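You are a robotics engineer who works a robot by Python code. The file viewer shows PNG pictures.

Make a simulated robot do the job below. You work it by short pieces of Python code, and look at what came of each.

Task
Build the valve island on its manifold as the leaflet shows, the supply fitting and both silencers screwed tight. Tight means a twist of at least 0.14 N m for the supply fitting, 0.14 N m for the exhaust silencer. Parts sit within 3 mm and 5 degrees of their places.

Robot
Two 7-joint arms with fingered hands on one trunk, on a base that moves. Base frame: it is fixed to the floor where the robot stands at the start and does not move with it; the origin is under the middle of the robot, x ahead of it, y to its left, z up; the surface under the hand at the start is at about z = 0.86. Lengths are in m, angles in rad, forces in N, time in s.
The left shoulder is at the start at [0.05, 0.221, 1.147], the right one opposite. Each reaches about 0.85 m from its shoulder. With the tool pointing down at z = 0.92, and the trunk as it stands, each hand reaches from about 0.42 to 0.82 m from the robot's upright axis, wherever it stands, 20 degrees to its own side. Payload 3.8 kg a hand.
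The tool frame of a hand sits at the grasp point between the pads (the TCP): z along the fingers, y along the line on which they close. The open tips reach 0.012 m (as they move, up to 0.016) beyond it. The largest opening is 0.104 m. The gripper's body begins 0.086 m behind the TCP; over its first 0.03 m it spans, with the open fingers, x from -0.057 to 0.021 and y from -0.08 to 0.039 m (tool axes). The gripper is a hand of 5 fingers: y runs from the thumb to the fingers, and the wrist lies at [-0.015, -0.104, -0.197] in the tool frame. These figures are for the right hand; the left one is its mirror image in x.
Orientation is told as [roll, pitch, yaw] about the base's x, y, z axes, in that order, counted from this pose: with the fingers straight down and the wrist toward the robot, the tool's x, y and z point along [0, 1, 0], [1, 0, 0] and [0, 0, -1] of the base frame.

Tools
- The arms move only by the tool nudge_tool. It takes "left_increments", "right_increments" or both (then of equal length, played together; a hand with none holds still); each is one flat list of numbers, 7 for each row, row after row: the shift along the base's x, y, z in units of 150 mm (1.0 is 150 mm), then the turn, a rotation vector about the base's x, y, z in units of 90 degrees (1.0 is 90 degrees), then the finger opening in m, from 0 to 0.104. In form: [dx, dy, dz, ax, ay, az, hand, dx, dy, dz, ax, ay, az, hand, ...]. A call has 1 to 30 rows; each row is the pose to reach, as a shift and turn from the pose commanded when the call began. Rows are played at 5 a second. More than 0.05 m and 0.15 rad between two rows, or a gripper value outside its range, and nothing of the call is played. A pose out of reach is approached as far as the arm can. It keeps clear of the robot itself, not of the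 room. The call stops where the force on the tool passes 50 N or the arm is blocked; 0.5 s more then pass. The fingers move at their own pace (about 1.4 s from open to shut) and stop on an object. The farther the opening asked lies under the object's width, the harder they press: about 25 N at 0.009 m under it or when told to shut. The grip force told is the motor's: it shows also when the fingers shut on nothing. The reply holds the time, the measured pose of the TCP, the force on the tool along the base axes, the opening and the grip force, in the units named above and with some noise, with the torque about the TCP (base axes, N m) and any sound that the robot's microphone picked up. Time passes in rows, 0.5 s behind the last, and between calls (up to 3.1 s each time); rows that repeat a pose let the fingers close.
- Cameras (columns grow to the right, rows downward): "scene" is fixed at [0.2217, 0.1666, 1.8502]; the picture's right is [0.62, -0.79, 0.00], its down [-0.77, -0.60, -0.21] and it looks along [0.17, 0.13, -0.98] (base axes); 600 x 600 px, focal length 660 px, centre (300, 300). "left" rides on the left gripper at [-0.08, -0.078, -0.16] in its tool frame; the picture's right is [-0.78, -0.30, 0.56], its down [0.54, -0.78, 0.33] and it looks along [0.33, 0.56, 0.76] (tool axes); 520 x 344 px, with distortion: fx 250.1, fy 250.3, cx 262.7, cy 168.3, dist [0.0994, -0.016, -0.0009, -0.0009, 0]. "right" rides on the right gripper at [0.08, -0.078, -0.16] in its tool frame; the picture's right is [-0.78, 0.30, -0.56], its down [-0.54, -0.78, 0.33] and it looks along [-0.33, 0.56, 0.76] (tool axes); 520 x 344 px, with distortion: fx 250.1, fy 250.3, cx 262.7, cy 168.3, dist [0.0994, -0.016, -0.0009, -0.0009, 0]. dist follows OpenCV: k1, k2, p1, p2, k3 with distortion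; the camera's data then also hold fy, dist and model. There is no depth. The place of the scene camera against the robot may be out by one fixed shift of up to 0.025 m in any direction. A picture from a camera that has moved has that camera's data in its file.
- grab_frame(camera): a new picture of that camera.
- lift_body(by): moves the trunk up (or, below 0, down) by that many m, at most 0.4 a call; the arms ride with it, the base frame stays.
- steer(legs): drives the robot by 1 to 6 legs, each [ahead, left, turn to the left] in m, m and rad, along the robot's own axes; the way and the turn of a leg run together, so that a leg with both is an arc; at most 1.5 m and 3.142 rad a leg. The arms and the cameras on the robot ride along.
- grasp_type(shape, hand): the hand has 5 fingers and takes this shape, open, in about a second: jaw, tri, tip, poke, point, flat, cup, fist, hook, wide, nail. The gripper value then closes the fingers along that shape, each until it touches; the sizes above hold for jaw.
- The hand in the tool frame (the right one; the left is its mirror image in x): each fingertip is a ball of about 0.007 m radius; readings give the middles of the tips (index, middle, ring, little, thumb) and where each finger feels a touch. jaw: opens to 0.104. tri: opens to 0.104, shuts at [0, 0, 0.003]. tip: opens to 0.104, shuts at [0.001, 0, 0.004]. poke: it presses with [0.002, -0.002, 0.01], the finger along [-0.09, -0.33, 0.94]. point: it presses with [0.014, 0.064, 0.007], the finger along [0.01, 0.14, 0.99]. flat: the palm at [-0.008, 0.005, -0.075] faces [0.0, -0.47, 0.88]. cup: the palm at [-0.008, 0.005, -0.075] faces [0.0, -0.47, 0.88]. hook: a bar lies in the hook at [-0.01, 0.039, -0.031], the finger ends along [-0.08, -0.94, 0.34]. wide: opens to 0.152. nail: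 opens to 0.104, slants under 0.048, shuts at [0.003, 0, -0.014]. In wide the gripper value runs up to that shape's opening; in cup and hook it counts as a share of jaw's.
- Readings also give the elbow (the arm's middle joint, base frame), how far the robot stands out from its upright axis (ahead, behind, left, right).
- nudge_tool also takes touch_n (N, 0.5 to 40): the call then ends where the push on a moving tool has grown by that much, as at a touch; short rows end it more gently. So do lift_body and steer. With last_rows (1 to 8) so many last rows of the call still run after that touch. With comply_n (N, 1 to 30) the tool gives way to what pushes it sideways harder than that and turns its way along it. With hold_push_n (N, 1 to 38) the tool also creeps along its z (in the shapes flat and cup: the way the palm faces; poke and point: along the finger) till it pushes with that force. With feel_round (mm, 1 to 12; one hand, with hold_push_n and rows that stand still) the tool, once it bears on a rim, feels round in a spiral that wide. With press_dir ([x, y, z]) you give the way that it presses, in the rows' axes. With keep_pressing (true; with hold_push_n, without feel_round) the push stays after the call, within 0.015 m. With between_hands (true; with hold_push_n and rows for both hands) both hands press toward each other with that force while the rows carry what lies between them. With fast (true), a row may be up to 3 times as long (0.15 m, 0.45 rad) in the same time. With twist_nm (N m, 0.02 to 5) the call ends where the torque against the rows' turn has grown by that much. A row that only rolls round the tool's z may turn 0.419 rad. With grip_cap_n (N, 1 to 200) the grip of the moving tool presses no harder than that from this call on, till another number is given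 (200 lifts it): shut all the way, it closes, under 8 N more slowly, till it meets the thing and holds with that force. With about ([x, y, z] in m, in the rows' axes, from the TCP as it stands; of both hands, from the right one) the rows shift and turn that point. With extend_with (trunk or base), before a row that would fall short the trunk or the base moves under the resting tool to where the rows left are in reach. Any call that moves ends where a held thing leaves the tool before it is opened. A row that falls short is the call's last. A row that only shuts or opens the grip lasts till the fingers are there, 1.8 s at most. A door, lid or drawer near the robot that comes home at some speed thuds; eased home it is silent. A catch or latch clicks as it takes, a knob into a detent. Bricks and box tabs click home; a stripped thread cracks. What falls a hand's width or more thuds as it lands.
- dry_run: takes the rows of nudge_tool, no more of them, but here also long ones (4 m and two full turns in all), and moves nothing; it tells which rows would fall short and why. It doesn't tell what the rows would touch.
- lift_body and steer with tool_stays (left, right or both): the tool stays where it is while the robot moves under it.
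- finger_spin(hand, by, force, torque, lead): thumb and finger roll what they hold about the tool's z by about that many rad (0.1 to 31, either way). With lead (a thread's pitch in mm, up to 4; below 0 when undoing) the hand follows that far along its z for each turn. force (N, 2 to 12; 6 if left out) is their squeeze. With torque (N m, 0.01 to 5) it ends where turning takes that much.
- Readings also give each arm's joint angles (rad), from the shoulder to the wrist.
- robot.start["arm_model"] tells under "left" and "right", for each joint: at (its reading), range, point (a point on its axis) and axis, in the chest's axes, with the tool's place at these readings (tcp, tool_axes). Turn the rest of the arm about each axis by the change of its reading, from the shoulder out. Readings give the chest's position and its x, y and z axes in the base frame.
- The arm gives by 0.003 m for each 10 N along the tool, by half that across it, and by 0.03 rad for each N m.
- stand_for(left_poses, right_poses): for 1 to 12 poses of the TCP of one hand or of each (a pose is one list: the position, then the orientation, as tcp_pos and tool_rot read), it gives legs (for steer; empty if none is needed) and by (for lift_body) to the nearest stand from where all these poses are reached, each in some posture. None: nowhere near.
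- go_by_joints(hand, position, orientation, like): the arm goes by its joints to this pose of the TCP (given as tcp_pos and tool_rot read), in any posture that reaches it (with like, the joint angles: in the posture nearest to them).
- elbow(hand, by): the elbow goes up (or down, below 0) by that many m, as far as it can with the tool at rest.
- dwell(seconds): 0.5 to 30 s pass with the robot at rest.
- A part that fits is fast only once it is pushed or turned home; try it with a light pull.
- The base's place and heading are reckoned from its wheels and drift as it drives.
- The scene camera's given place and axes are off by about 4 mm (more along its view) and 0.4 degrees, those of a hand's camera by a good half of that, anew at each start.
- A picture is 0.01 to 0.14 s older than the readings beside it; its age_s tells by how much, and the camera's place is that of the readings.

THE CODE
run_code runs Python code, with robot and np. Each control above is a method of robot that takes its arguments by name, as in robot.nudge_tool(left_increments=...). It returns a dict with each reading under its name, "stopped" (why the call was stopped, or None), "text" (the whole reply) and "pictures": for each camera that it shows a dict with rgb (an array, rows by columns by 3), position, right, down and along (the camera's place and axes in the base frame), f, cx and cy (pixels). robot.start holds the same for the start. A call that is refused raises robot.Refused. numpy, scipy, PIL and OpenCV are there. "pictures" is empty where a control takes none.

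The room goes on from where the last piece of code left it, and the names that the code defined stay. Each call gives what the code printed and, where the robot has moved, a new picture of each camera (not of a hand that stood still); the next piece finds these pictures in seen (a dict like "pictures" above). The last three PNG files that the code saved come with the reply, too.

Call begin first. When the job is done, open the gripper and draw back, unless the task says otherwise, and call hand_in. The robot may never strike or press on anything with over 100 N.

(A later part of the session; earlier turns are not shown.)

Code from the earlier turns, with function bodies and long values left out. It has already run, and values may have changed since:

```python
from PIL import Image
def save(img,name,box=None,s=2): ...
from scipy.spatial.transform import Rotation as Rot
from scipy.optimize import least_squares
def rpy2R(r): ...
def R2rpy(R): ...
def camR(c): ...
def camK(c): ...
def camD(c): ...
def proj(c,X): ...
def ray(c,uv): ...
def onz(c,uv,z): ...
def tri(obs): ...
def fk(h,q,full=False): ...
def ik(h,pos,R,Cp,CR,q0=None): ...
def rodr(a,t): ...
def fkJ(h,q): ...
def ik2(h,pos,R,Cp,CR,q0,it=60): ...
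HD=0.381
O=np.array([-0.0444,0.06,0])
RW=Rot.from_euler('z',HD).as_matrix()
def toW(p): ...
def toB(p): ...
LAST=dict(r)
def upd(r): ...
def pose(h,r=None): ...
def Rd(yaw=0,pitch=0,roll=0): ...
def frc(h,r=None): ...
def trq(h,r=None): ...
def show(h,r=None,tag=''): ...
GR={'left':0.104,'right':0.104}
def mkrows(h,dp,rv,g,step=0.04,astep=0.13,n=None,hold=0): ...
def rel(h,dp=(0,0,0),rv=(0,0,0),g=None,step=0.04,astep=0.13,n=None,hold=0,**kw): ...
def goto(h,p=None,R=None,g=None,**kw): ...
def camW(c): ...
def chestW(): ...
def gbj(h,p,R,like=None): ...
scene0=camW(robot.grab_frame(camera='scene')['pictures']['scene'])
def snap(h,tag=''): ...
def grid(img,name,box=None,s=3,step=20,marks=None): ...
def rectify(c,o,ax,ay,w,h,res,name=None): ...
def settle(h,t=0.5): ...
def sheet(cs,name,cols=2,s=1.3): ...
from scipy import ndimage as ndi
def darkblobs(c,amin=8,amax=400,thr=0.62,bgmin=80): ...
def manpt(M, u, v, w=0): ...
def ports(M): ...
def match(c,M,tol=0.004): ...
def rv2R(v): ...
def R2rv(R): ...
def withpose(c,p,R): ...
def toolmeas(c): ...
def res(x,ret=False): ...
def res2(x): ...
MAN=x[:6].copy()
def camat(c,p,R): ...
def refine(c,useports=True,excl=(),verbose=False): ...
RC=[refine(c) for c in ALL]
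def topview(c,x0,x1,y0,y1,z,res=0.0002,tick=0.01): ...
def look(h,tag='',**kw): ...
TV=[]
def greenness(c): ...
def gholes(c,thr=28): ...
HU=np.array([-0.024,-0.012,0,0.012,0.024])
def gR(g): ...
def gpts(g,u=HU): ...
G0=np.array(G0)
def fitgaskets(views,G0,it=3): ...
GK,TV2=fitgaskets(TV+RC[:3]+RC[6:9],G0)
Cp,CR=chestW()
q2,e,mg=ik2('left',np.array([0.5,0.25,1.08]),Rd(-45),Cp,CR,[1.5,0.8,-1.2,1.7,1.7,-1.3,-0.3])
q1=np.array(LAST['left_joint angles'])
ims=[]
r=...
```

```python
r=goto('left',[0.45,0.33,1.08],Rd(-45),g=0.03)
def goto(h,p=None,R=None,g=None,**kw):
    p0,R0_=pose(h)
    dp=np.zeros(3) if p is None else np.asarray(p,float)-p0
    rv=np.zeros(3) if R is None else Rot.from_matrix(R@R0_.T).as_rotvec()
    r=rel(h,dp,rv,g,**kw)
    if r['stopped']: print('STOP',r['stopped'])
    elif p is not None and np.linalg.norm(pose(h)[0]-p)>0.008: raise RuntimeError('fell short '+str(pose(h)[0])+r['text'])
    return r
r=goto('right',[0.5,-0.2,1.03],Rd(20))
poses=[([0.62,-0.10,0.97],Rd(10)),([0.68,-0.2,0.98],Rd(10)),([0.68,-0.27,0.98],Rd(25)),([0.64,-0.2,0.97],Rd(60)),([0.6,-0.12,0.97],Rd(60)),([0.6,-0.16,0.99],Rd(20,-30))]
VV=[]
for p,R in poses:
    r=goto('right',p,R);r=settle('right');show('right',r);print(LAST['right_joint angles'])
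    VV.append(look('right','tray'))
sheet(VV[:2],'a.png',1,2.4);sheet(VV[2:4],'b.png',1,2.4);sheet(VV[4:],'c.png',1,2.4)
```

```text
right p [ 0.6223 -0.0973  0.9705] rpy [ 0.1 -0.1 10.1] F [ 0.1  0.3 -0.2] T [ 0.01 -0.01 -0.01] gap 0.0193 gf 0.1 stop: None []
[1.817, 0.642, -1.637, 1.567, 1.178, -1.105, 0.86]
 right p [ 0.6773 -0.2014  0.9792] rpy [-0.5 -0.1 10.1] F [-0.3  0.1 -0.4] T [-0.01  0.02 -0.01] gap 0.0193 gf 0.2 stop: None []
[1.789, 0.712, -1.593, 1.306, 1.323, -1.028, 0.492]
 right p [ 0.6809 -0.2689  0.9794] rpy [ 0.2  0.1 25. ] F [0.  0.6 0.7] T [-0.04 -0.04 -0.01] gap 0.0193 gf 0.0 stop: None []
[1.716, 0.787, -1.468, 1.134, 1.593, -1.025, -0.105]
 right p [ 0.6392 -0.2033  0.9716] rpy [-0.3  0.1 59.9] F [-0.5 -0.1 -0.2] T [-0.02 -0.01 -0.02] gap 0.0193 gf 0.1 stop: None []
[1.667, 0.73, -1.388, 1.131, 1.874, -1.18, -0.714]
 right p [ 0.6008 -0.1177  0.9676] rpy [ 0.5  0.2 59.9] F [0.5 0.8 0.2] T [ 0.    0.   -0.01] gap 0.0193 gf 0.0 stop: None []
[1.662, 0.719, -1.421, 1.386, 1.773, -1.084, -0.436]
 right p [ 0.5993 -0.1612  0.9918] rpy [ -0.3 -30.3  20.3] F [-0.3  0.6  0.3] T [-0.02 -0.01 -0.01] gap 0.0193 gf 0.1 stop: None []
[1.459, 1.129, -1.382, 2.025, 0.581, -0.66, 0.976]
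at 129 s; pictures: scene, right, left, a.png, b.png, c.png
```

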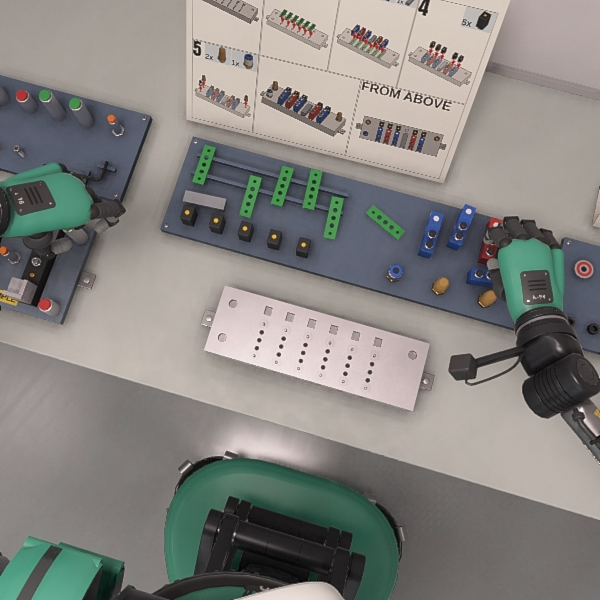

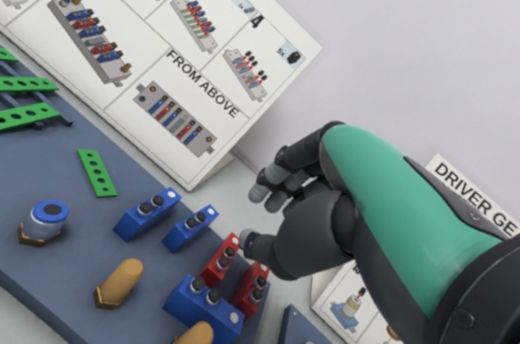

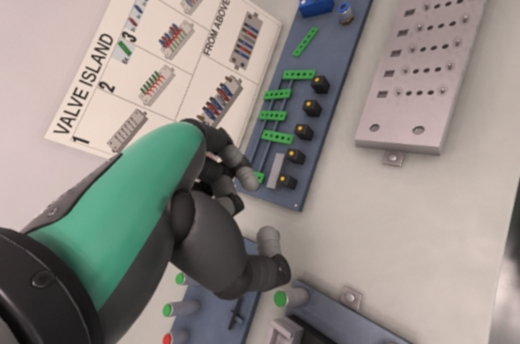

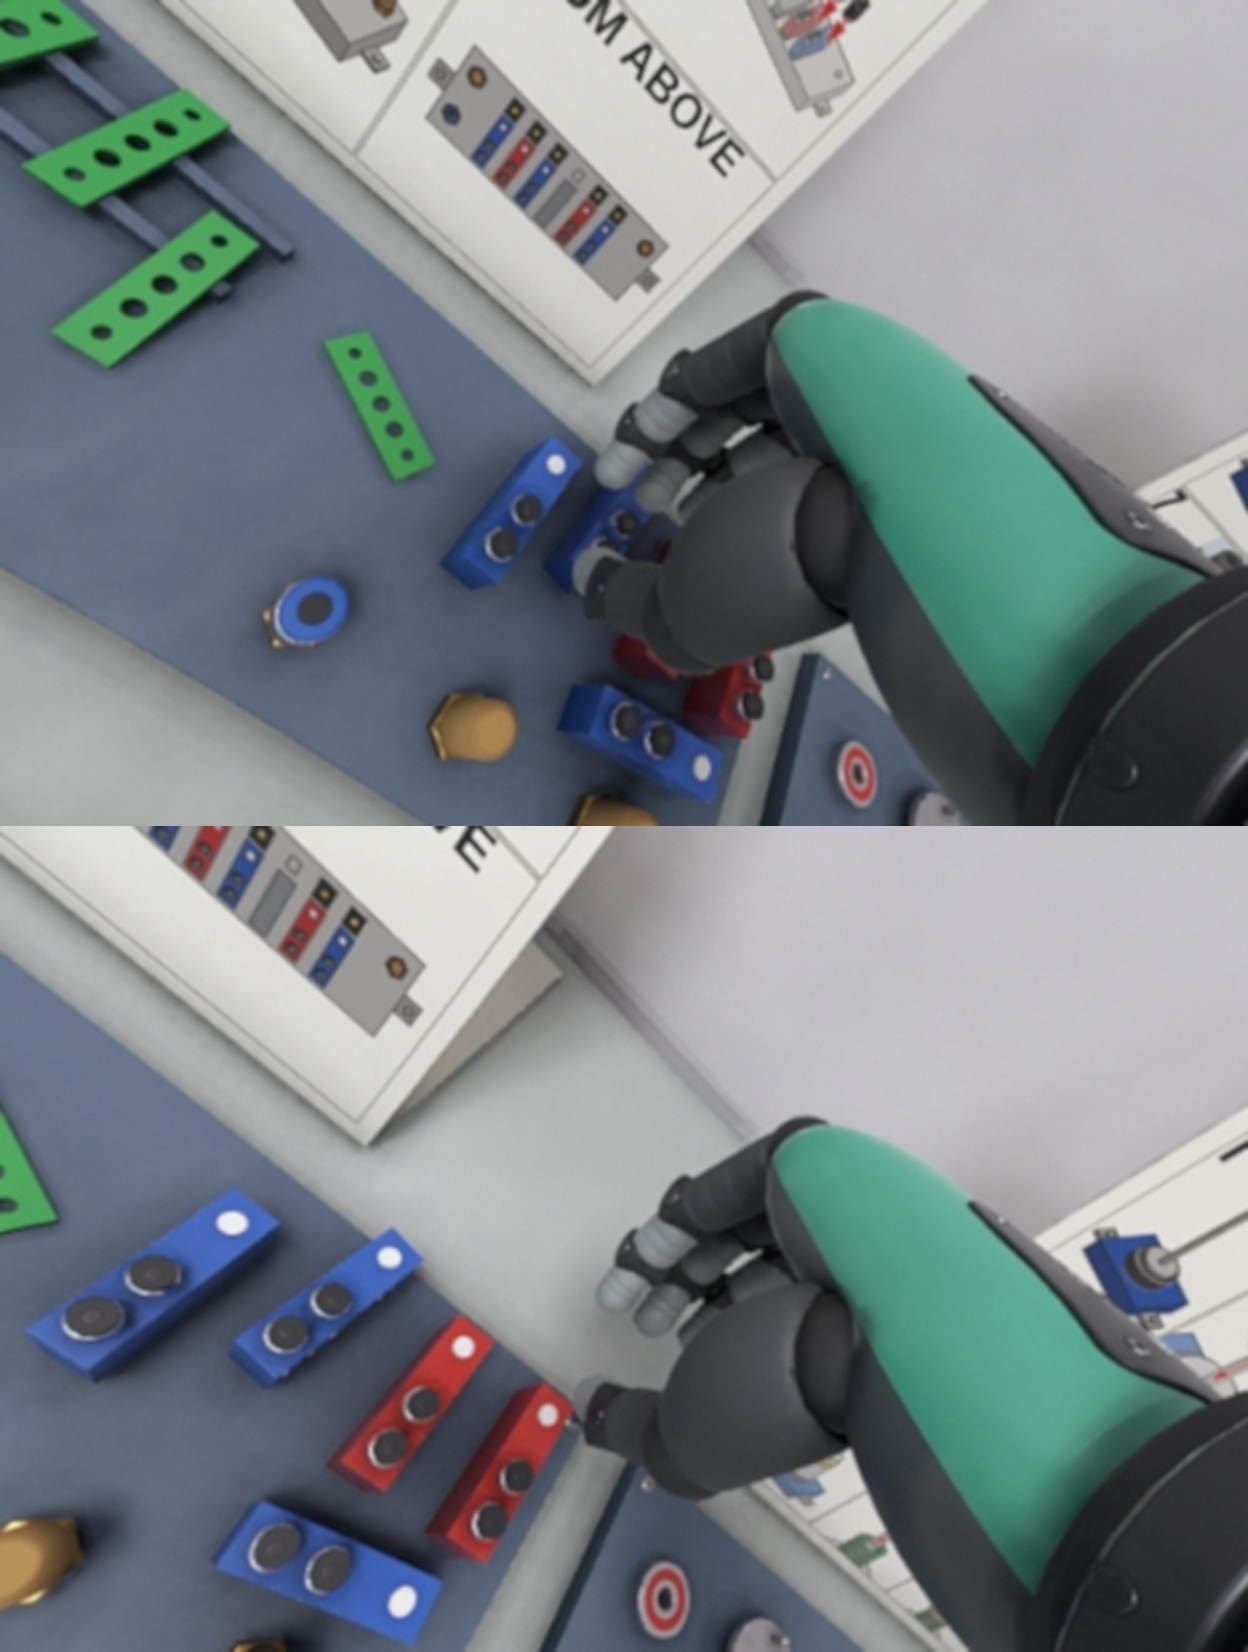

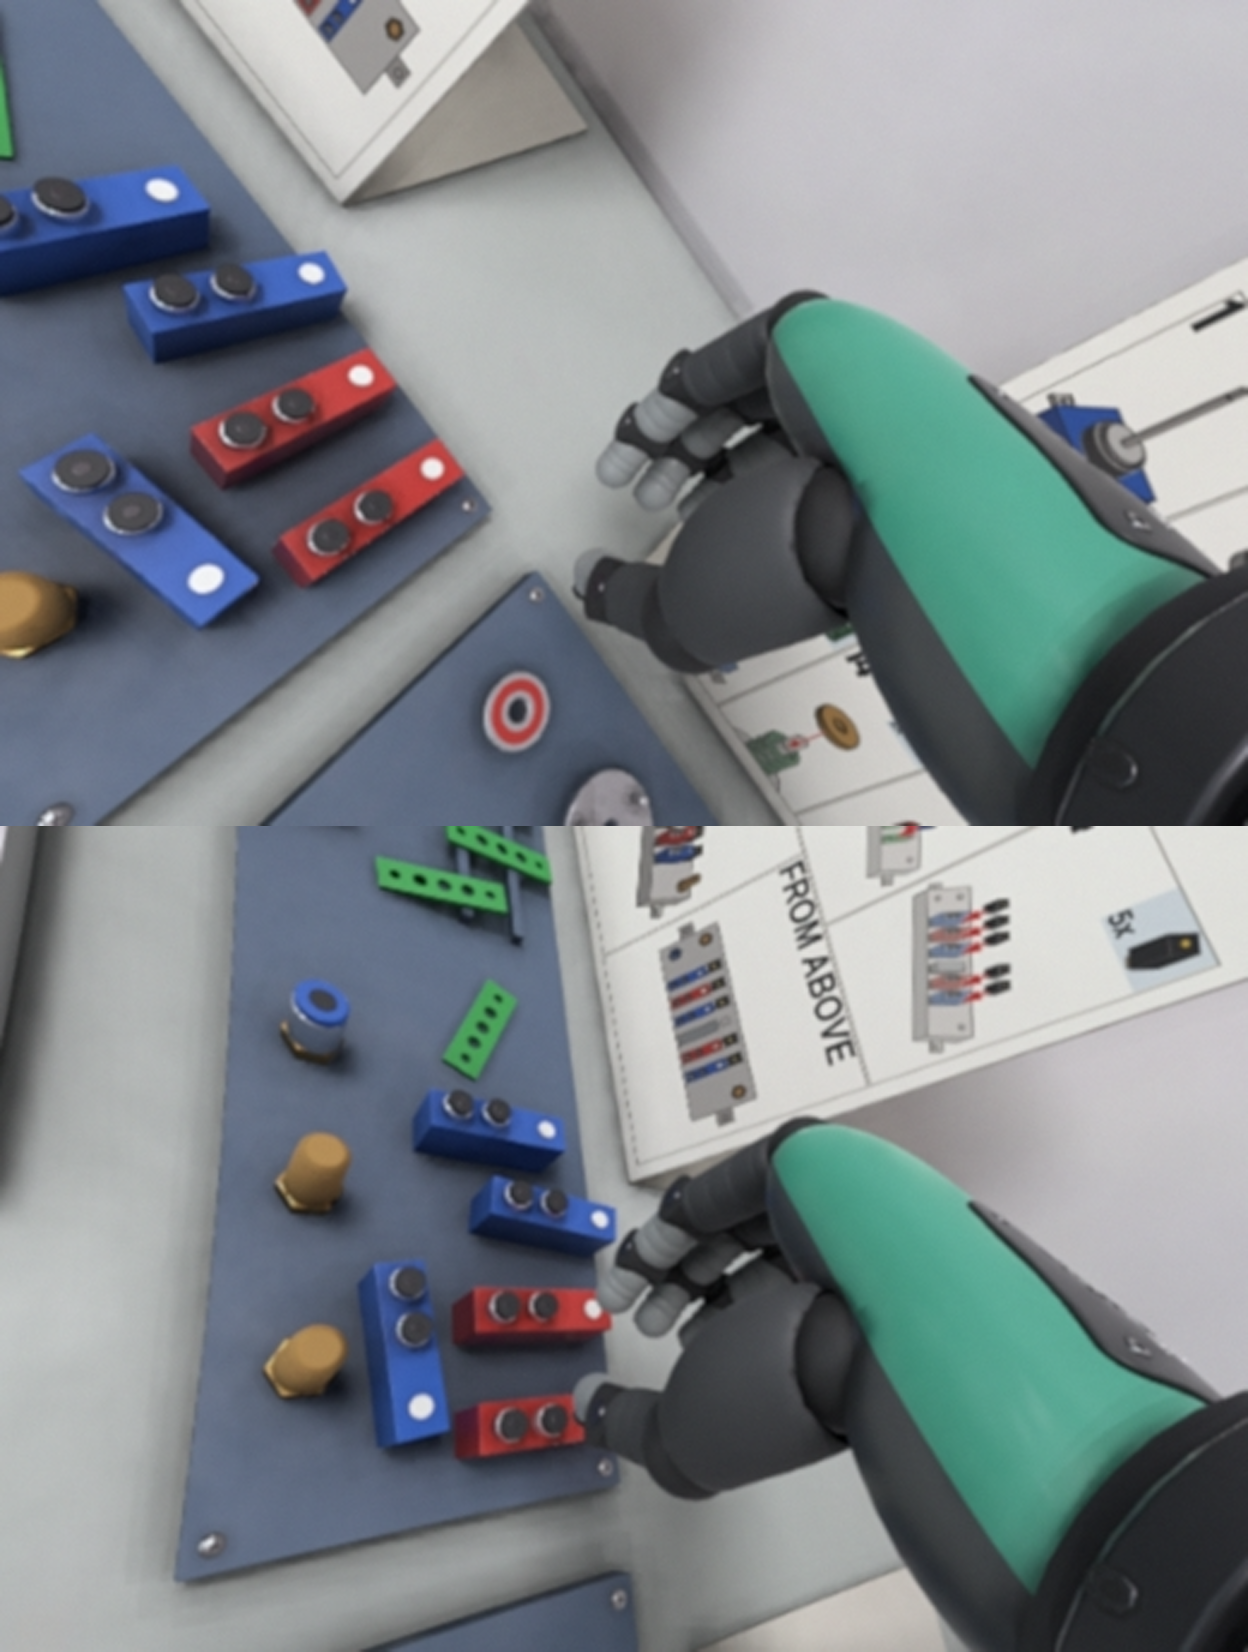

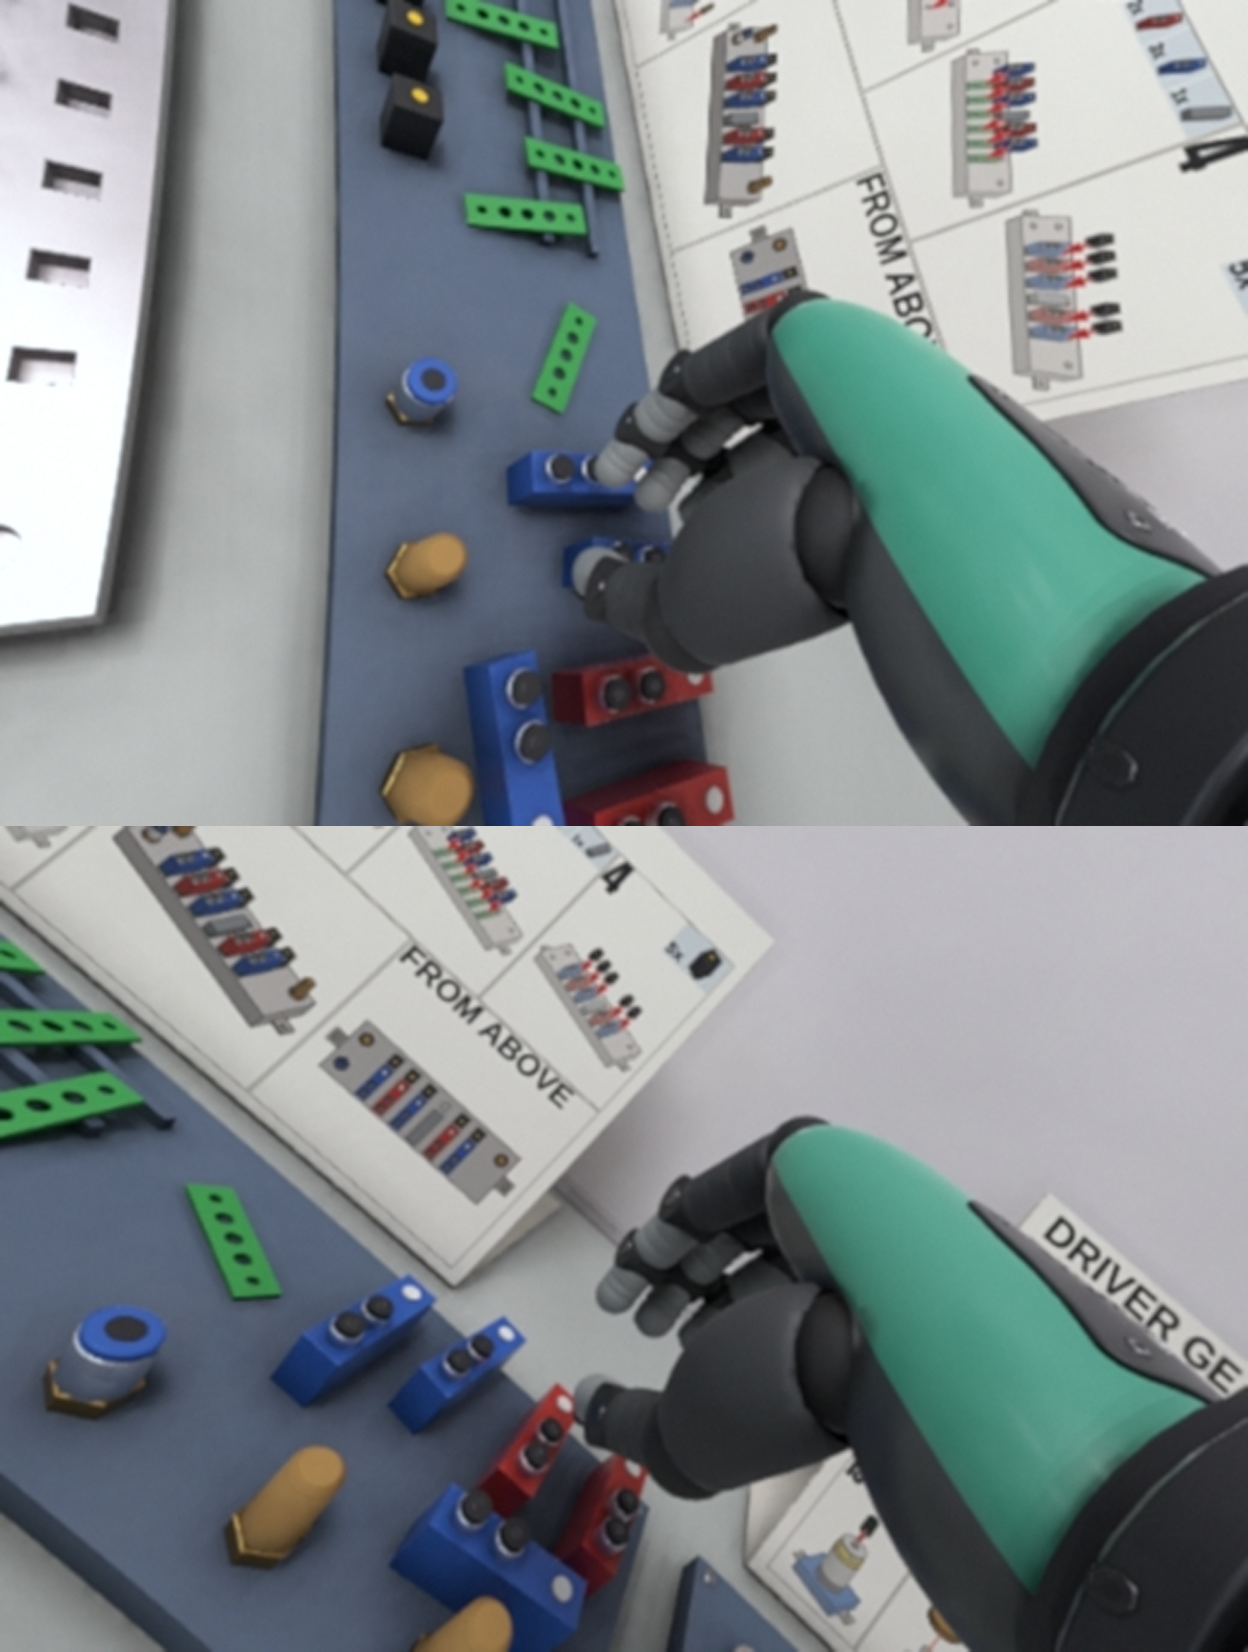

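```python
def px(X,Y,s=2.4):
    if Y>826: Y-=826
    return ((X+0.5)/s-0.5,(Y+0.5)/s-0.5)
def T(name,obs):
    X,e=tri([(c,px(*uv)) for c,uv in obs]);print(name,(X*1000).round(1),np.abs(e).max().round(1));return X
V=VV
T('B1 dot',[(V[0],(556,464)),(V[1],(232,1222)),(V[2],(161,190)),(V[3],(547,1129)),(V[5],(412,1292))])
T('B1 p1',[(V[0],(528,509)),(V[1],(154,1273)),(V[2],(60,196)),(V[3],(498,1111)),(V[5],(379,1307))])
T('B1 p2',[(V[0],(503,544)),(V[1],(94,1317)),(V[3],(460,1103)),(V[4],(562,467)),(V[5],(349,1325))])
T('B2 dot',[(V[1],(389,1257)),(V[2],(311,273)),(V[3],(600,1219)),(V[5],(506,1333))])
T('B2 p2',[(V[1],(287,1333)),(V[2],(175,291)),(V[3],(520,1193))])
T('R1 dot',[(V[1],(463,1347)),(V[2],(361,375)),(V[3],(593,1309)),(V[5],(566,1403))])
T('R1 p2',[(V[1],(388,1447)),(V[2],(243,428)),(V[3],(507,1305)),(V[4],(616,693))])
T('R2 dot',[(V[1],(548,1414)),(V[2],(432,468)),(V[4],(715,801))])
T('R2 p2',[(V[1],(491,1521)),(V[2],(330,537)),(V[3],(513,1423))])
T('B3 dot',[(V[0],(702,767)),(V[1],(402,1601)),(V[2],(206,579)),(V[3],(421,1406)),(V[5],(562,1587))])
T('B3 p2',[(V[0],(628,719)),(V[1],(277,1546)),(V[2],(82,468)),(V[3],(409,1281)),(V[4],(525,687))])
T('fit top',[(V[0],(315,608)),(V[3],(322,1000)),(V[4],(434,379)),(V[5],(125,1328))])
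T('sil1 top',[(V[0],(496,728)),(V[3],(326,1151)),(V[4],(447,552)),(V[5],(320,1466))])
T('sil2 top',[(V[3],(323,1346)),(V[4],(450,792)),(V[5],(487,1618))])
T('tray corner',[(V[2],(492,512)),(V[3],(617,1486))])
T('B1 bottom corner',[(V[0],(443,564)),(V[3],(415,1146)),(V[4],(508,502)),(V[5],(273,1372))])
W=TV2
for k,nm in enumerate(['C1','C2','C3','C4','C5']):
    o=[(W[3],[(997,1341),(969,1197),(949,1077),(933,972),(920,879)][k]),(W[4],[(1011,654),(968,487),(936,353),(911,241),(891,144)][k])]
    if k in(0,): o.append((W[2],(1203,595)))
    if k==1:o.append((W[1],(1030,1580)))
    if k==2:o.append((W[1],(1166,1452)))
    if k==3:o.append((W[0],(958,771)))
    if k==4:o.append((W[0],(1120,677)))
    T(nm,o)
for nm,o in [('bl a',[(W[2],(1095,387)),(W[3],(846,1237)),(W[4],(840,513)),(W[1],(900,1446))]),('bl b',[(W[2],(1171,407)),(W[3],(896,1226)),(W[4],(893,504)),(W[1],(953,1491))]),('bl c',[(W[2],(1063,606)),(W[3],(938,1411)),(W[4],(950,719))]),('bl d',[(W[2],(993,571)),(W[3],(877,1414)),(W[4],(886,720)),(W[1],(780,1596))])]: T(nm,o)
a=topview(V[1],0.55,0.72,-0.26,-0.03,0.905,0.00025);b=topview(V[3],0.55,0.72,-0.26,-0.03,0.905,0.00025)
Image.fromarray(np.vstack([a,b])).save('a.png')
a=topview(W[4],0.54,0.70,0.05,0.32,0.8855,0.00025);b=topview(W[4],0.54,0.70,0.05,0.32,0.905,0.00025)
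Image.fromarray(np.vstack([a,b])).save('b.png')
```

```text
B1 dot [660.1 -86.9 902.7] 0.6
B1 p1 [633.2 -86.3 908.6] 1.0
B1 p2 [616.2 -86.  908.2] 1.1
B2 dot [ 684.2 -130.8  902.5] 0.5
B2 p2 [ 640.2 -125.2  910. ] 0.2
R1 dot [ 674.1 -174.9  903.4] 0.5
R1 p2 [ 630.4 -174.3  908.4] 0.8
R2 dot [ 673.8 -219.6  903.4] 0.5
R2 p2 [ 629.9 -219.6  909.8] 0.3
B3 dot [ 598.7 -209.5  902.6] 0.5
B3 p2 [ 593.4 -165.5  909. ] 1.3
fit top [565.6 -48.7 903.2] 0.7
sil1 top [ 565.6 -118.5  911.4] 1.3
sil2 top [ 566.5 -188.2  909.4] 1.1
tray corner [ 696.  -250.6  873. ] 0.3
B1 bottom corner [611.6 -82.4 863.6] 9.3
C1 [566.5 271.1 905.3] 0.1
C2 [566.3 225.9 904.7] 0.4
C3 [566.1 181.  904.6] 0.1
C4 [565.9 136.  904.6] 0.2
C5 [565.8  90.9 904.6] 0.3
bl a [608.2 225.3 887.6] 0.7
bl b [590.7 224.3 887.3] 0.3
bl c [587.1 287.9 886.6] 0.4
bl d [604.8 288.9 886.9] 0.5
at 129 s; pictures: a.png, b.png
```

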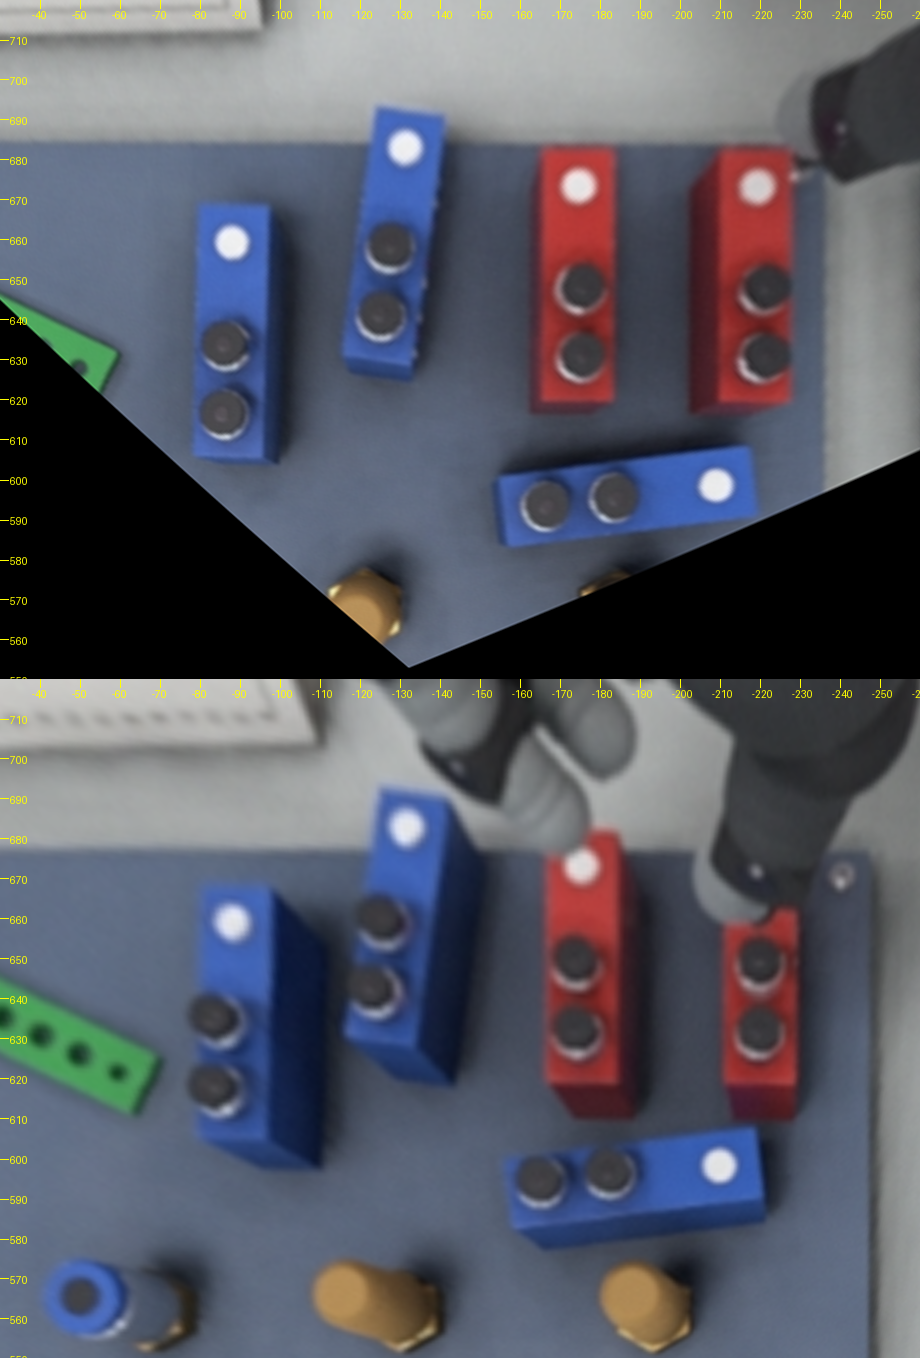

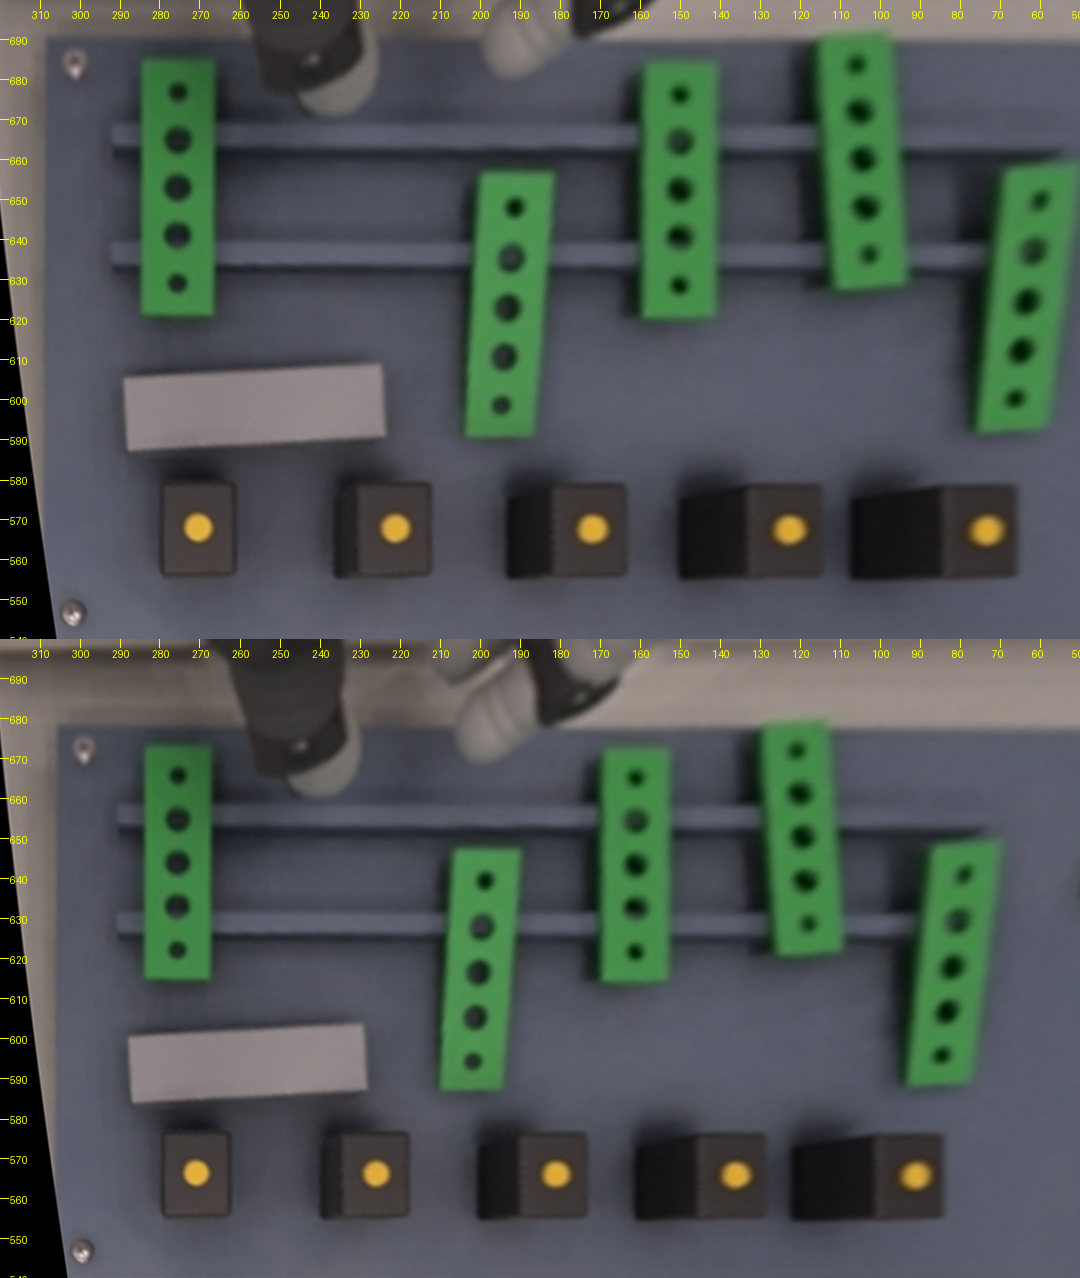

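```python
S=scene0
for z in (0.1,0.3): print('base front',onz(S,[(300,465),(380,497),(230,458)],z))
for z in (0.4,0.6,0.75): print('trunk link front',onz(S,[(280,503)],z))
print('edge',onz(S,[(50,355),(520,497)],0.862))
Cp,CR=chestW();print(Cp)
for fwd in (0.04,0.06):
  for h,p,yw in [('left',[.653,.276,.875],-90),('left',[.66,.104,.875],-86),('left',[.4135,.1135,.885],-90),('left',[.4135,-.05,.885],-90),('left',[.4135,-.05,.95],-90),('left',[.4135,.0145,.9],0),('right',[.4135,.1135,.915],0),('right',[.4135,-.05,.915],0),('right',[.4135,-.05,.97],0),('right',[.596,-.188,.9],-83),('right',[.454,.166,.92],30),('right',[.403,.166,.92],30)]:
    q,e,mg=ik2(h,np.array(p),Rd(yw),Cp+[fwd,0,0],CR,[1.5,0.7,-1.3,1.6,1.5,-1.2,0.3],80)
    print(fwd,h,p,yw,q.round(2),'%.3f %.2f'%(e,mg))
```

```text
base front [[ 0.2359 -0.0147  0.1   ]
 [ 0.2165 -0.2325  0.1   ]
 [ 0.2026  0.1636  0.1   ]]
base front [[ 0.2417 -0.013   0.3   ]
 [ 0.2245 -0.2059  0.3   ]
 [ 0.2122  0.1449  0.3   ]]
trunk link front [[0.1582 0.0067 0.4   ]]
trunk link front [[0.1759 0.0058 0.6   ]]
trunk link front [[0.1892 0.0051 0.75  ]]
edge [[ 0.3078  0.3978  0.862 ]
 [ 0.303  -0.3247  0.862 ]]
[ 0.0092 -0.0018  1.1498]
0.04 left [0.653, 0.276, 0.875] -90 [ 1.46  0.6  -1.21  0.67  1.92 -1.53 -1.57] 0.000 0.48
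0.04 left [0.66, 0.104, 0.875] -86 [ 1.38  0.42 -1.11  0.91  1.72 -1.34 -1.15] 0.000 0.67
0.04 left [0.4135, 0.1135, 0.885] -90 [ 1.09  1.13 -1.09  2.16  1.7  -1.11 -0.69] 0.000 0.35
0.04 left [0.4135, -0.05, 0.885] -90 [ 1.27  0.61 -1.3   2.01  1.41 -1.1  -0.27] 0.000 0.50
0.04 left [0.4135, -0.05, 0.95] -90 [ 1.43  0.61 -1.28  2.03  1.55 -1.15 -0.21] 0.000 0.48
0.04 left [0.4135, 0.0145, 0.9] 0 [ 1.87  0.55 -1.86  2.35  0.89 -1.51  1.89] 0.000 0.16
0.04 right [0.4135, 0.1135, 0.915] 0 [ 1.98  0.04 -1.84  1.98  1.11 -1.48  2.  ] 0.000 0.45
0.04 right [0.4135, -0.05, 0.915] 0 [ 1.88  0.69 -1.83  2.43  0.9  -1.51  1.81] 0.000 0.08
0.04 right [0.4135, -0.05, 0.97] 0 [ 2.09  0.7  -1.8   2.43  1.13 -1.48  1.78] 0.000 0.08
0.04 right [0.596, -0.188, 0.9] -83 [ 1.98  0.42 -2.08  1.46  1.44 -1.7   2.43] 0.000 0.31
0.04 right [0.454, 0.166, 0.92] 30 [ 1.67  0.12 -1.61  1.81  0.9  -1.31  1.26] 0.000 0.52
0.04 right [0.403, 0.166, 0.92] 30 [ 1.75  0.09 -1.67  1.94  0.92 -1.34  1.44] 0.000 0.49
0.06 left [0.653, 0.276, 0.875] -90 [ 1.41  0.72 -1.19  0.88  1.93 -1.49 -1.48] 0.000 0.52
0.06 left [0.66, 0.104, 0.875] -86 [ 1.35  0.5  -1.11  1.07  1.72 -1.31 -1.07] 0.000 0.69
0.06 left [0.4135, 0.1135, 0.885] -90 [ 1.08  1.18 -1.09  2.24  1.69 -1.09 -0.66] 0.000 0.28
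0.06 left [0.4135, -0.05, 0.885] -90 [ 1.26  0.63 -1.31  2.09  1.37 -1.09 -0.21] 0.000 0.43
0.06 left [0.4135, -0.05, 0.95] -90 [ 1.43  0.63 -1.29  2.11  1.53 -1.14 -0.15] 0.000 0.41
0.06 left [0.4135, 0.0145, 0.9] 0 [ 1.91  0.52 -1.89  2.41  0.91 -1.53  1.97] 0.000 0.11
0.06 right [0.4135, 0.1135, 0.915] 0 [ 2.02  0.02 -1.84  2.02  1.14 -1.49  2.07] 0.000 0.42
0.06 right [0.4135, -0.05, 0.915] 0 [ 1.92  0.67 -1.86  2.49  0.91 -1.52  1.88] 0.000 0.03
0.06 right [0.4135, -0.05, 0.97] 0 [ 2.13  0.68 -1.81  2.49  1.15 -1.49  1.84] 0.000 0.02
0.06 right [0.596, -0.188, 0.9] -83 [ 2.01  0.45 -2.09  1.56  1.45 -1.71  2.49] 0.000 0.30
0.06 right [0.454, 0.166, 0.92] 30 [ 1.7   0.11 -1.64  1.86  0.91 -1.32  1.33] 0.000 0.51
0.06 right [0.403, 0.166, 0.92] 30 [ 1.78  0.07 -1.69  1.99  0.93 -1.36  1.51] 0.000 0.47
at 129 s; pictures: none, as the robot has not moved
```

```python
r=goto('right',[0.42,-0.28,1.06],Rd(30))
r=upd(robot.steer(legs=[[0.04,0,0]]));print(r['stopped'],r['robot x, y, heading'])
def relocalize(views):
    # planar rigid correction so that the ports are again at MAN
    global O,HD,RW
    A=[];B=[]
    for c in views:
        c0=refine(c,useports=False);m=match(c0,MAN,0.006)
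        if len(m)<6: print('few',len(m));continue
        c1=refine(c)
        X=onz(c0,np.array([a[1] for a in m]),MAN[2]);Pp=ports(MAN)[[a[0] for a in m]]
        print(len(m),((X-Pp).mean(0)*1000).round(2),((c1['tp']-c0['tp'])*1000).round(2),(R2rv(c1['tR']@c0['tR'].T)*1000).round(1))
        A.append(X[:,:2]);B.append(Pp[:,:2])
    return np.vstack(A),np.vstack(B)
r=goto('left',[0.47,0.15,1.0],Rd(-60))
RL=[]
for p,R in [([0.48,0.10,0.96],Rd(-90)),([0.47,0.05,0.96],Rd(-60)),([0.45,0.09,0.95],Rd(-75)),([0.46,0.07,0.97],Rd(-40))]:
    r=goto('left',p,R);r=settle('left');RL.append(snap('left'));print(LAST['left_joint angles'])
A,B=relocalize(RL)
a=A-A.mean(0);b=B-B.mean(0);th=np.arctan2((a[:,0]*b[:,1]-a[:,1]*b[:,0]).sum(),(a*b).sum());print('shift',(B.mean(0)-A.mean(0))*1000,'rot',th)
```

```text
None [-0.0096, 0.0732, 0.381]
[1.372, 0.948, -1.124, 1.918, 1.836, -1.276, -0.675]
[1.419, 0.92, -1.216, 2.152, 1.386, -1.124, 0.157]
[1.351, 1.058, -1.164, 2.147, 1.642, -1.112, -0.29]
[1.454, 0.991, -1.22, 2.3, 1.19, -1.222, 0.62]
18 [0.43 0.92 0.  ] [-0.32 -1.38 -0.48] [ 0.4 -0.3 -1.3]
18 [-0.19  0.97  0.  ] [ 0.11 -0.87  0.46] [-0.4  0.4 -0.4]
18 [0.76 0.47 0.  ] [-0.63 -0.67 -0.26] [ 0.3  0.1 -0.8]
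18 [0.08 0.86 0.  ] [-0.14 -0.91  0.43] [ 0.5  0.2 -1.1]
shift [-0.271  -0.8062] rot -0.00100799602110705
at 141 s; pictures: scene, right, left
```

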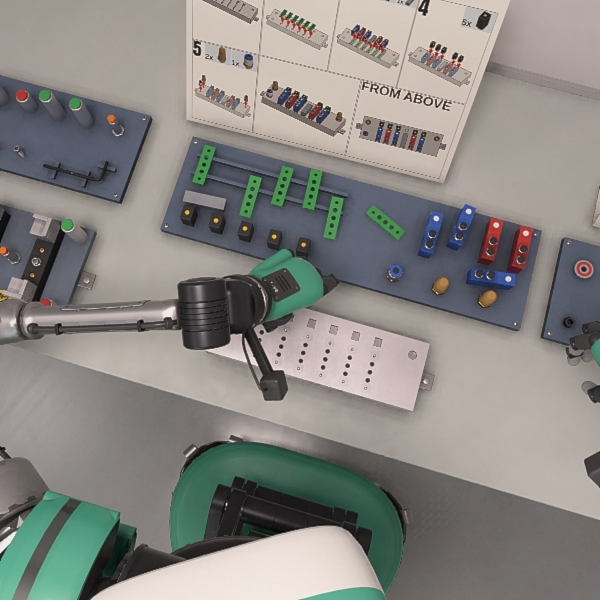

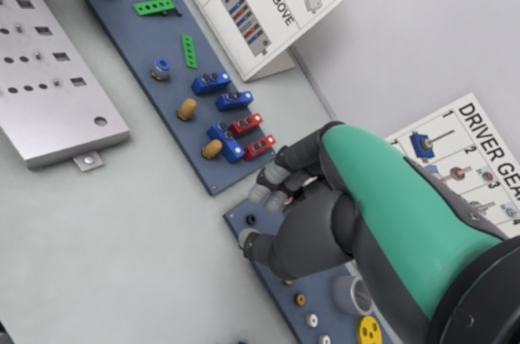

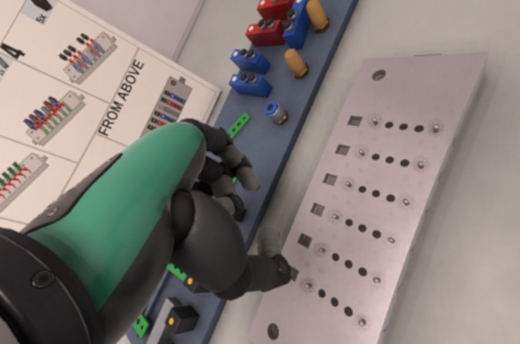

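```python
O=O-RW@np.array([-0.0003,-0.0008,0])
def shape(h,s):
    r=upd(robot.grasp_type(shape=s,hand=h));GR[h]=0.104;return r
def tips(h):
    return np.array(LAST[h+'_fingertips'])
def fitg(views,g0,prior=(0.003,0.003,0.003,0.1,0.1,0.05),tol=(5,2.5,1.2),verbose=True):
    g0=np.array(g0,float);g=g0.copy()
    det=[np.vstack([hs for fl,hs in gholes(c)]+[np.zeros((0,3))]) for c in views]
    for t in tol:
        obs=[]
        for k,c in enumerate(views):
            if len(det[k])==0: continue
            uv=proj(c,gpts(g))
            for j in range(5):
                d=np.linalg.norm(det[k][:,:2]-uv[j],axis=1)
                if d.min()<t: obs.append((k,j,det[k][d.argmin(),:2]))
        if not obs: print('no holes');return g
        def f(x):
            Pp=gpts(x)
            return np.r_[np.concatenate([proj(views[k],Pp[j])[0]-uv for k,j,uv in obs])/0.12,(x-g0)/np.array(prior)]
        s=least_squares(f,g,x_scale=1e-3,loss='soft_l1');g=s.x
    if verbose:
        sd=np.sqrt(np.diag(np.linalg.inv(s.jac.T@s.jac)))
        print('gasket',(g[:3]*1000).round(2),np.degrees(g[3:]).round(2),'holes',[(k,j) for k,j,_ in obs],'rms %.2f'%(np.std(s.fun[:-6])*0.12),'sd',(sd[:3]*1000).round(2),np.degrees(sd[3:5]).round(2))
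    return g
r=goto('left',[0.55,0.22,0.99],Rd(-85))
shape('left','tip')
r=goto('left',[0.6534,0.2757,0.925],Rd(-90.3),g=0.03,hold=2);show('left',r);print(LAST['left_joint angles'],tips('left')[[0,4]])
c=look('left');print(c['tp'],np.degrees(R2rpy(c['tR'])))
g=fitg([c],GK[0],prior=(0.003,0.003,0.0003,0.05,0.005,0.005))
grid(c['rgb'],'a.png',(180,130,400,320),5,marks=proj(c,gpts(g)))
```

```text
left p [0.6531 0.2784 0.9238] rpy [  0.2   0.2 -89.8] F [0.2 0.1 0.2] T [-0.04 -0.01  0.02] gap 0.0273 gf 0.0 stop: None []
[1.51, 0.623, -1.127, 0.714, 1.861, -1.607, -1.492] [[ 0.0001  0.0208  0.0044]
 [ 0.0002 -0.0227  0.0026]]
[0.6529 0.2778 0.9237] [  0.2126   0.2338 -89.9247]
gasket [652.26 275.65 884.65] [ 0.27 -0.05  0.  ] holes [(0, 0), (0, 1), (0, 2), (0, 3)] rms 0.07 sd [0.13 0.14 0.29] [0.28 0.27]
at 146 s; pictures: scene, left, a.png
```

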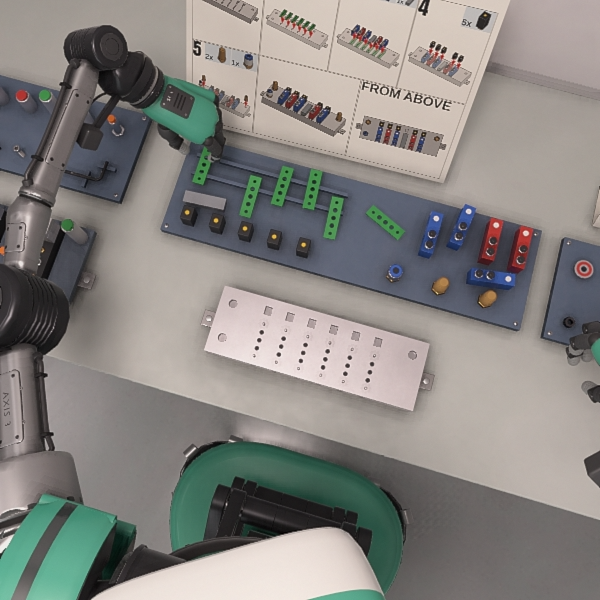

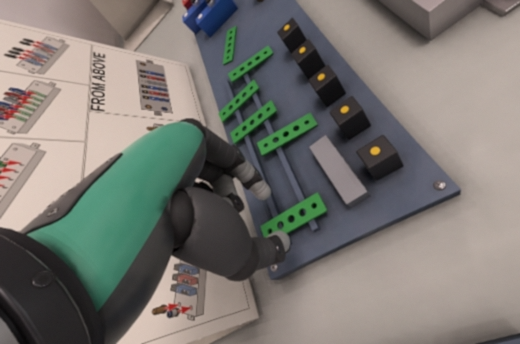

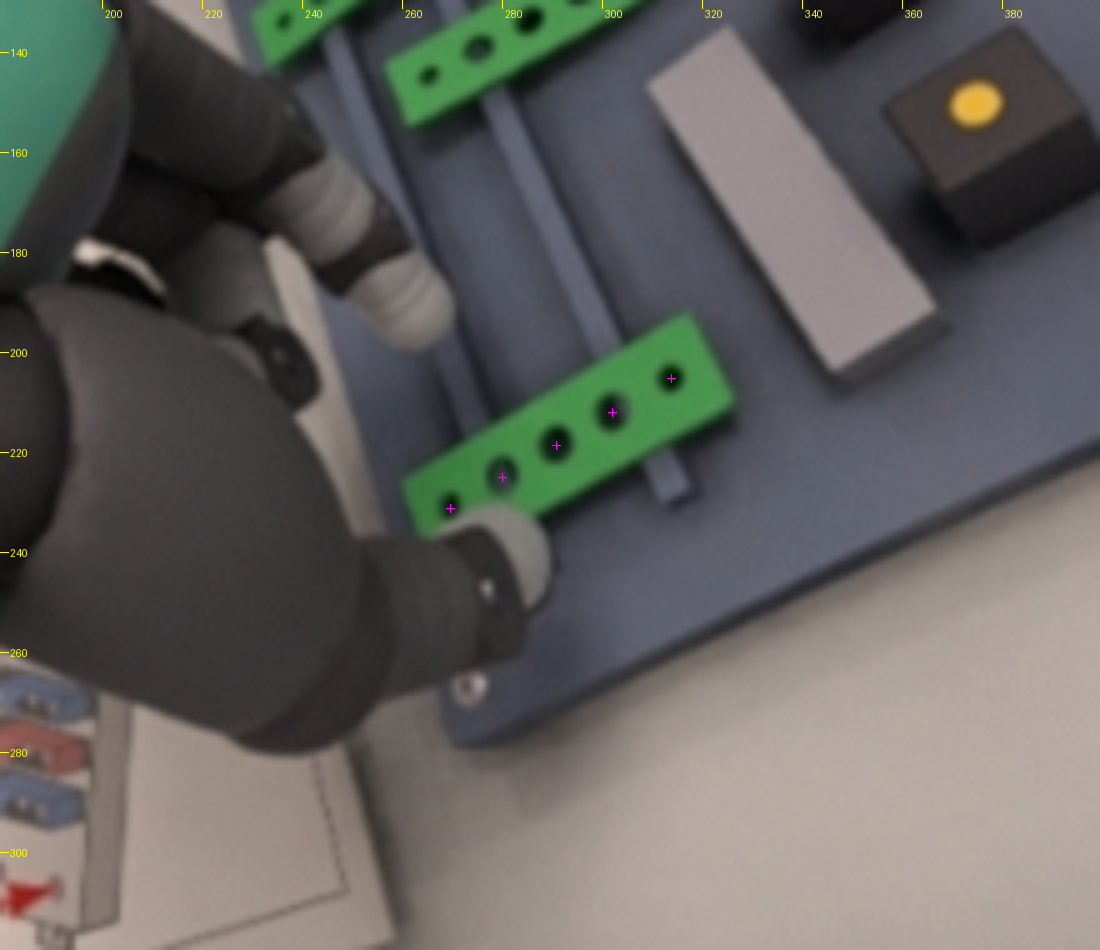

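```python
def vmove(h,c,p,R=None,**kw):
    dp=np.asarray(p,float)-c['tp'];rv=np.zeros(3) if R is None else R2rv(R@c['tR'].T)
    return rel(h,dp,rv,**kw)
r=vmove('left',c,[g[0],g[1],0.897],Rd(-90+np.degrees(g[3])),hold=2);show('left',r)
c=look('left');print(c['tp']);g=fitg([c],g,prior=(0.003,0.003,0.0003,0.05,0.005,0.005))
r=rel('left',[g[0]-c['tp'][0],g[1]-c['tp'][1],0],hold=1)
r=rel('left',[0,0,-0.016],n=16,touch_n=2.0);show('left',r);print(r['text'])
c=look('left');print(c['tp']);g=fitg([c],g,prior=(0.003,0.003,0.0003,0.05,0.005,0.005))
grid(c['rgb'],'a.png',(180,130,400,320),5,marks=proj(c,gpts(g)))
```

```text
left p [0.6516 0.275  0.8983] rpy [  0.2   0.2 -89.8] F [-0.1  0.1  0. ] T [ 0.01 -0.01  0.01] gap 0.0271 gf 0.0 stop: None []
[0.6514 0.275  0.8984]
gasket [652.86 274.85 884.72] [-0.1  -0.15  0.  ] holes [(0, 0), (0, 1), (0, 2), (0, 3)] rms 0.13 sd [0.14 0.14 0.3 ] [0.25 0.3 ]
 left p [0.6523 0.2756 0.8865] rpy [  0.2   0.2 -89.8] F [0.5 0.4 0.8] T [-0.01  0.03  0.  ] gap 0.0275 gf 0.1 stop: stopped in row 14 (left hand): the force on the tool changed by as much as was asked; the commanded pose now lies on the row's line, as far along as the tool got [('left_touch', [[-0.0022, 0.0242, 0.0135], None, None, None, None])]
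time_s: 150.4
left_tcp_pos: [0.4586, 0.5592, 0.8865]
left_tool_rot: [0.004, 0.004, -1.187]
left_wrist_force: [0.3, 0.5, 0.8]
left_wrist_torque: [-0.02, 0.02, 0.0]
left_finger_gap: 0.0275
left_gripper_force: 0.1
left_shape: tip
left_fingertips: [[0.0002, 0.0224, 0.0039], [0.0093, -0.0032, -0.0469], [0.025, -0.0073, -0.0549], [0.0353, -0.0085, -0.0619], [0.0002, -0.0227, 0.0026]]
left_touch: [[-0.0022, 0.0242, 0.0135], -, -, -, -]
left_joint angles: [1.447, 0.604, -1.117, 0.691, 1.843, -1.56, -1.536]
left_elbow: [0.135, 0.5267, 1.0912]
right_tcp_pos: [0.4867, -0.0277, 1.0608]
right_tool_rot: [-0.004, 0.002, 0.902]
right_wrist_force: [1.2, 0.5, 0.1]
right_wrist_torque: [-0.01, 0.02, -0.03]
right_finger_gap: 0.0193
right_gripper_force: 0.1
right_shape: jaw
right_fingertips: [[0.0058, 0.0167, 0.004], [-0.0112, 0.0168, 0.0036], [-0.0273, 0.0183, -0.0005], [-0.0426, 0.02, -0.0119], [-0.0009, -0.0177, 0.0028]]
right_joint angles: [1.724, 1.576, -1.21, 2.21, 1.703, -1.23, 0.148]
right_elbow: [0.2522, -0.3752, 1.1582]
left joints allow a turn about the tool's z of: [0.175, -3.665]
trunk travel left (down, up): [-0.223, 0.233]
robot x, y, heading: [-0.0092, 0.0734, 0.381]
stands out: [0.678, 0.352, 0.434, 0.58]
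chest position: [0.001, 0.0766, 1.1504]
chest axes: [[0.9189, 0.3676, -0.1429], [-0.3714, 0.9285, 0.0], [0.1326, 0.053, 0.9897]]
stopped in row 14 (left hand): the force on the tool changed by as much as was asked; the commanded pose now lies on the row's line, as far along as the tool got
[0.6516 0.2757 0.8869]
gasket [651.54 275.85 884.81] [ 0.02 -0.3   0.  ] holes [(0, 0), (0, 1), (0, 2), (0, 3)] rms 0.24 sd [0.15 0.15 0.31] [0.24 0.32]
at 150 s; pictures: scene, left, a.png
```

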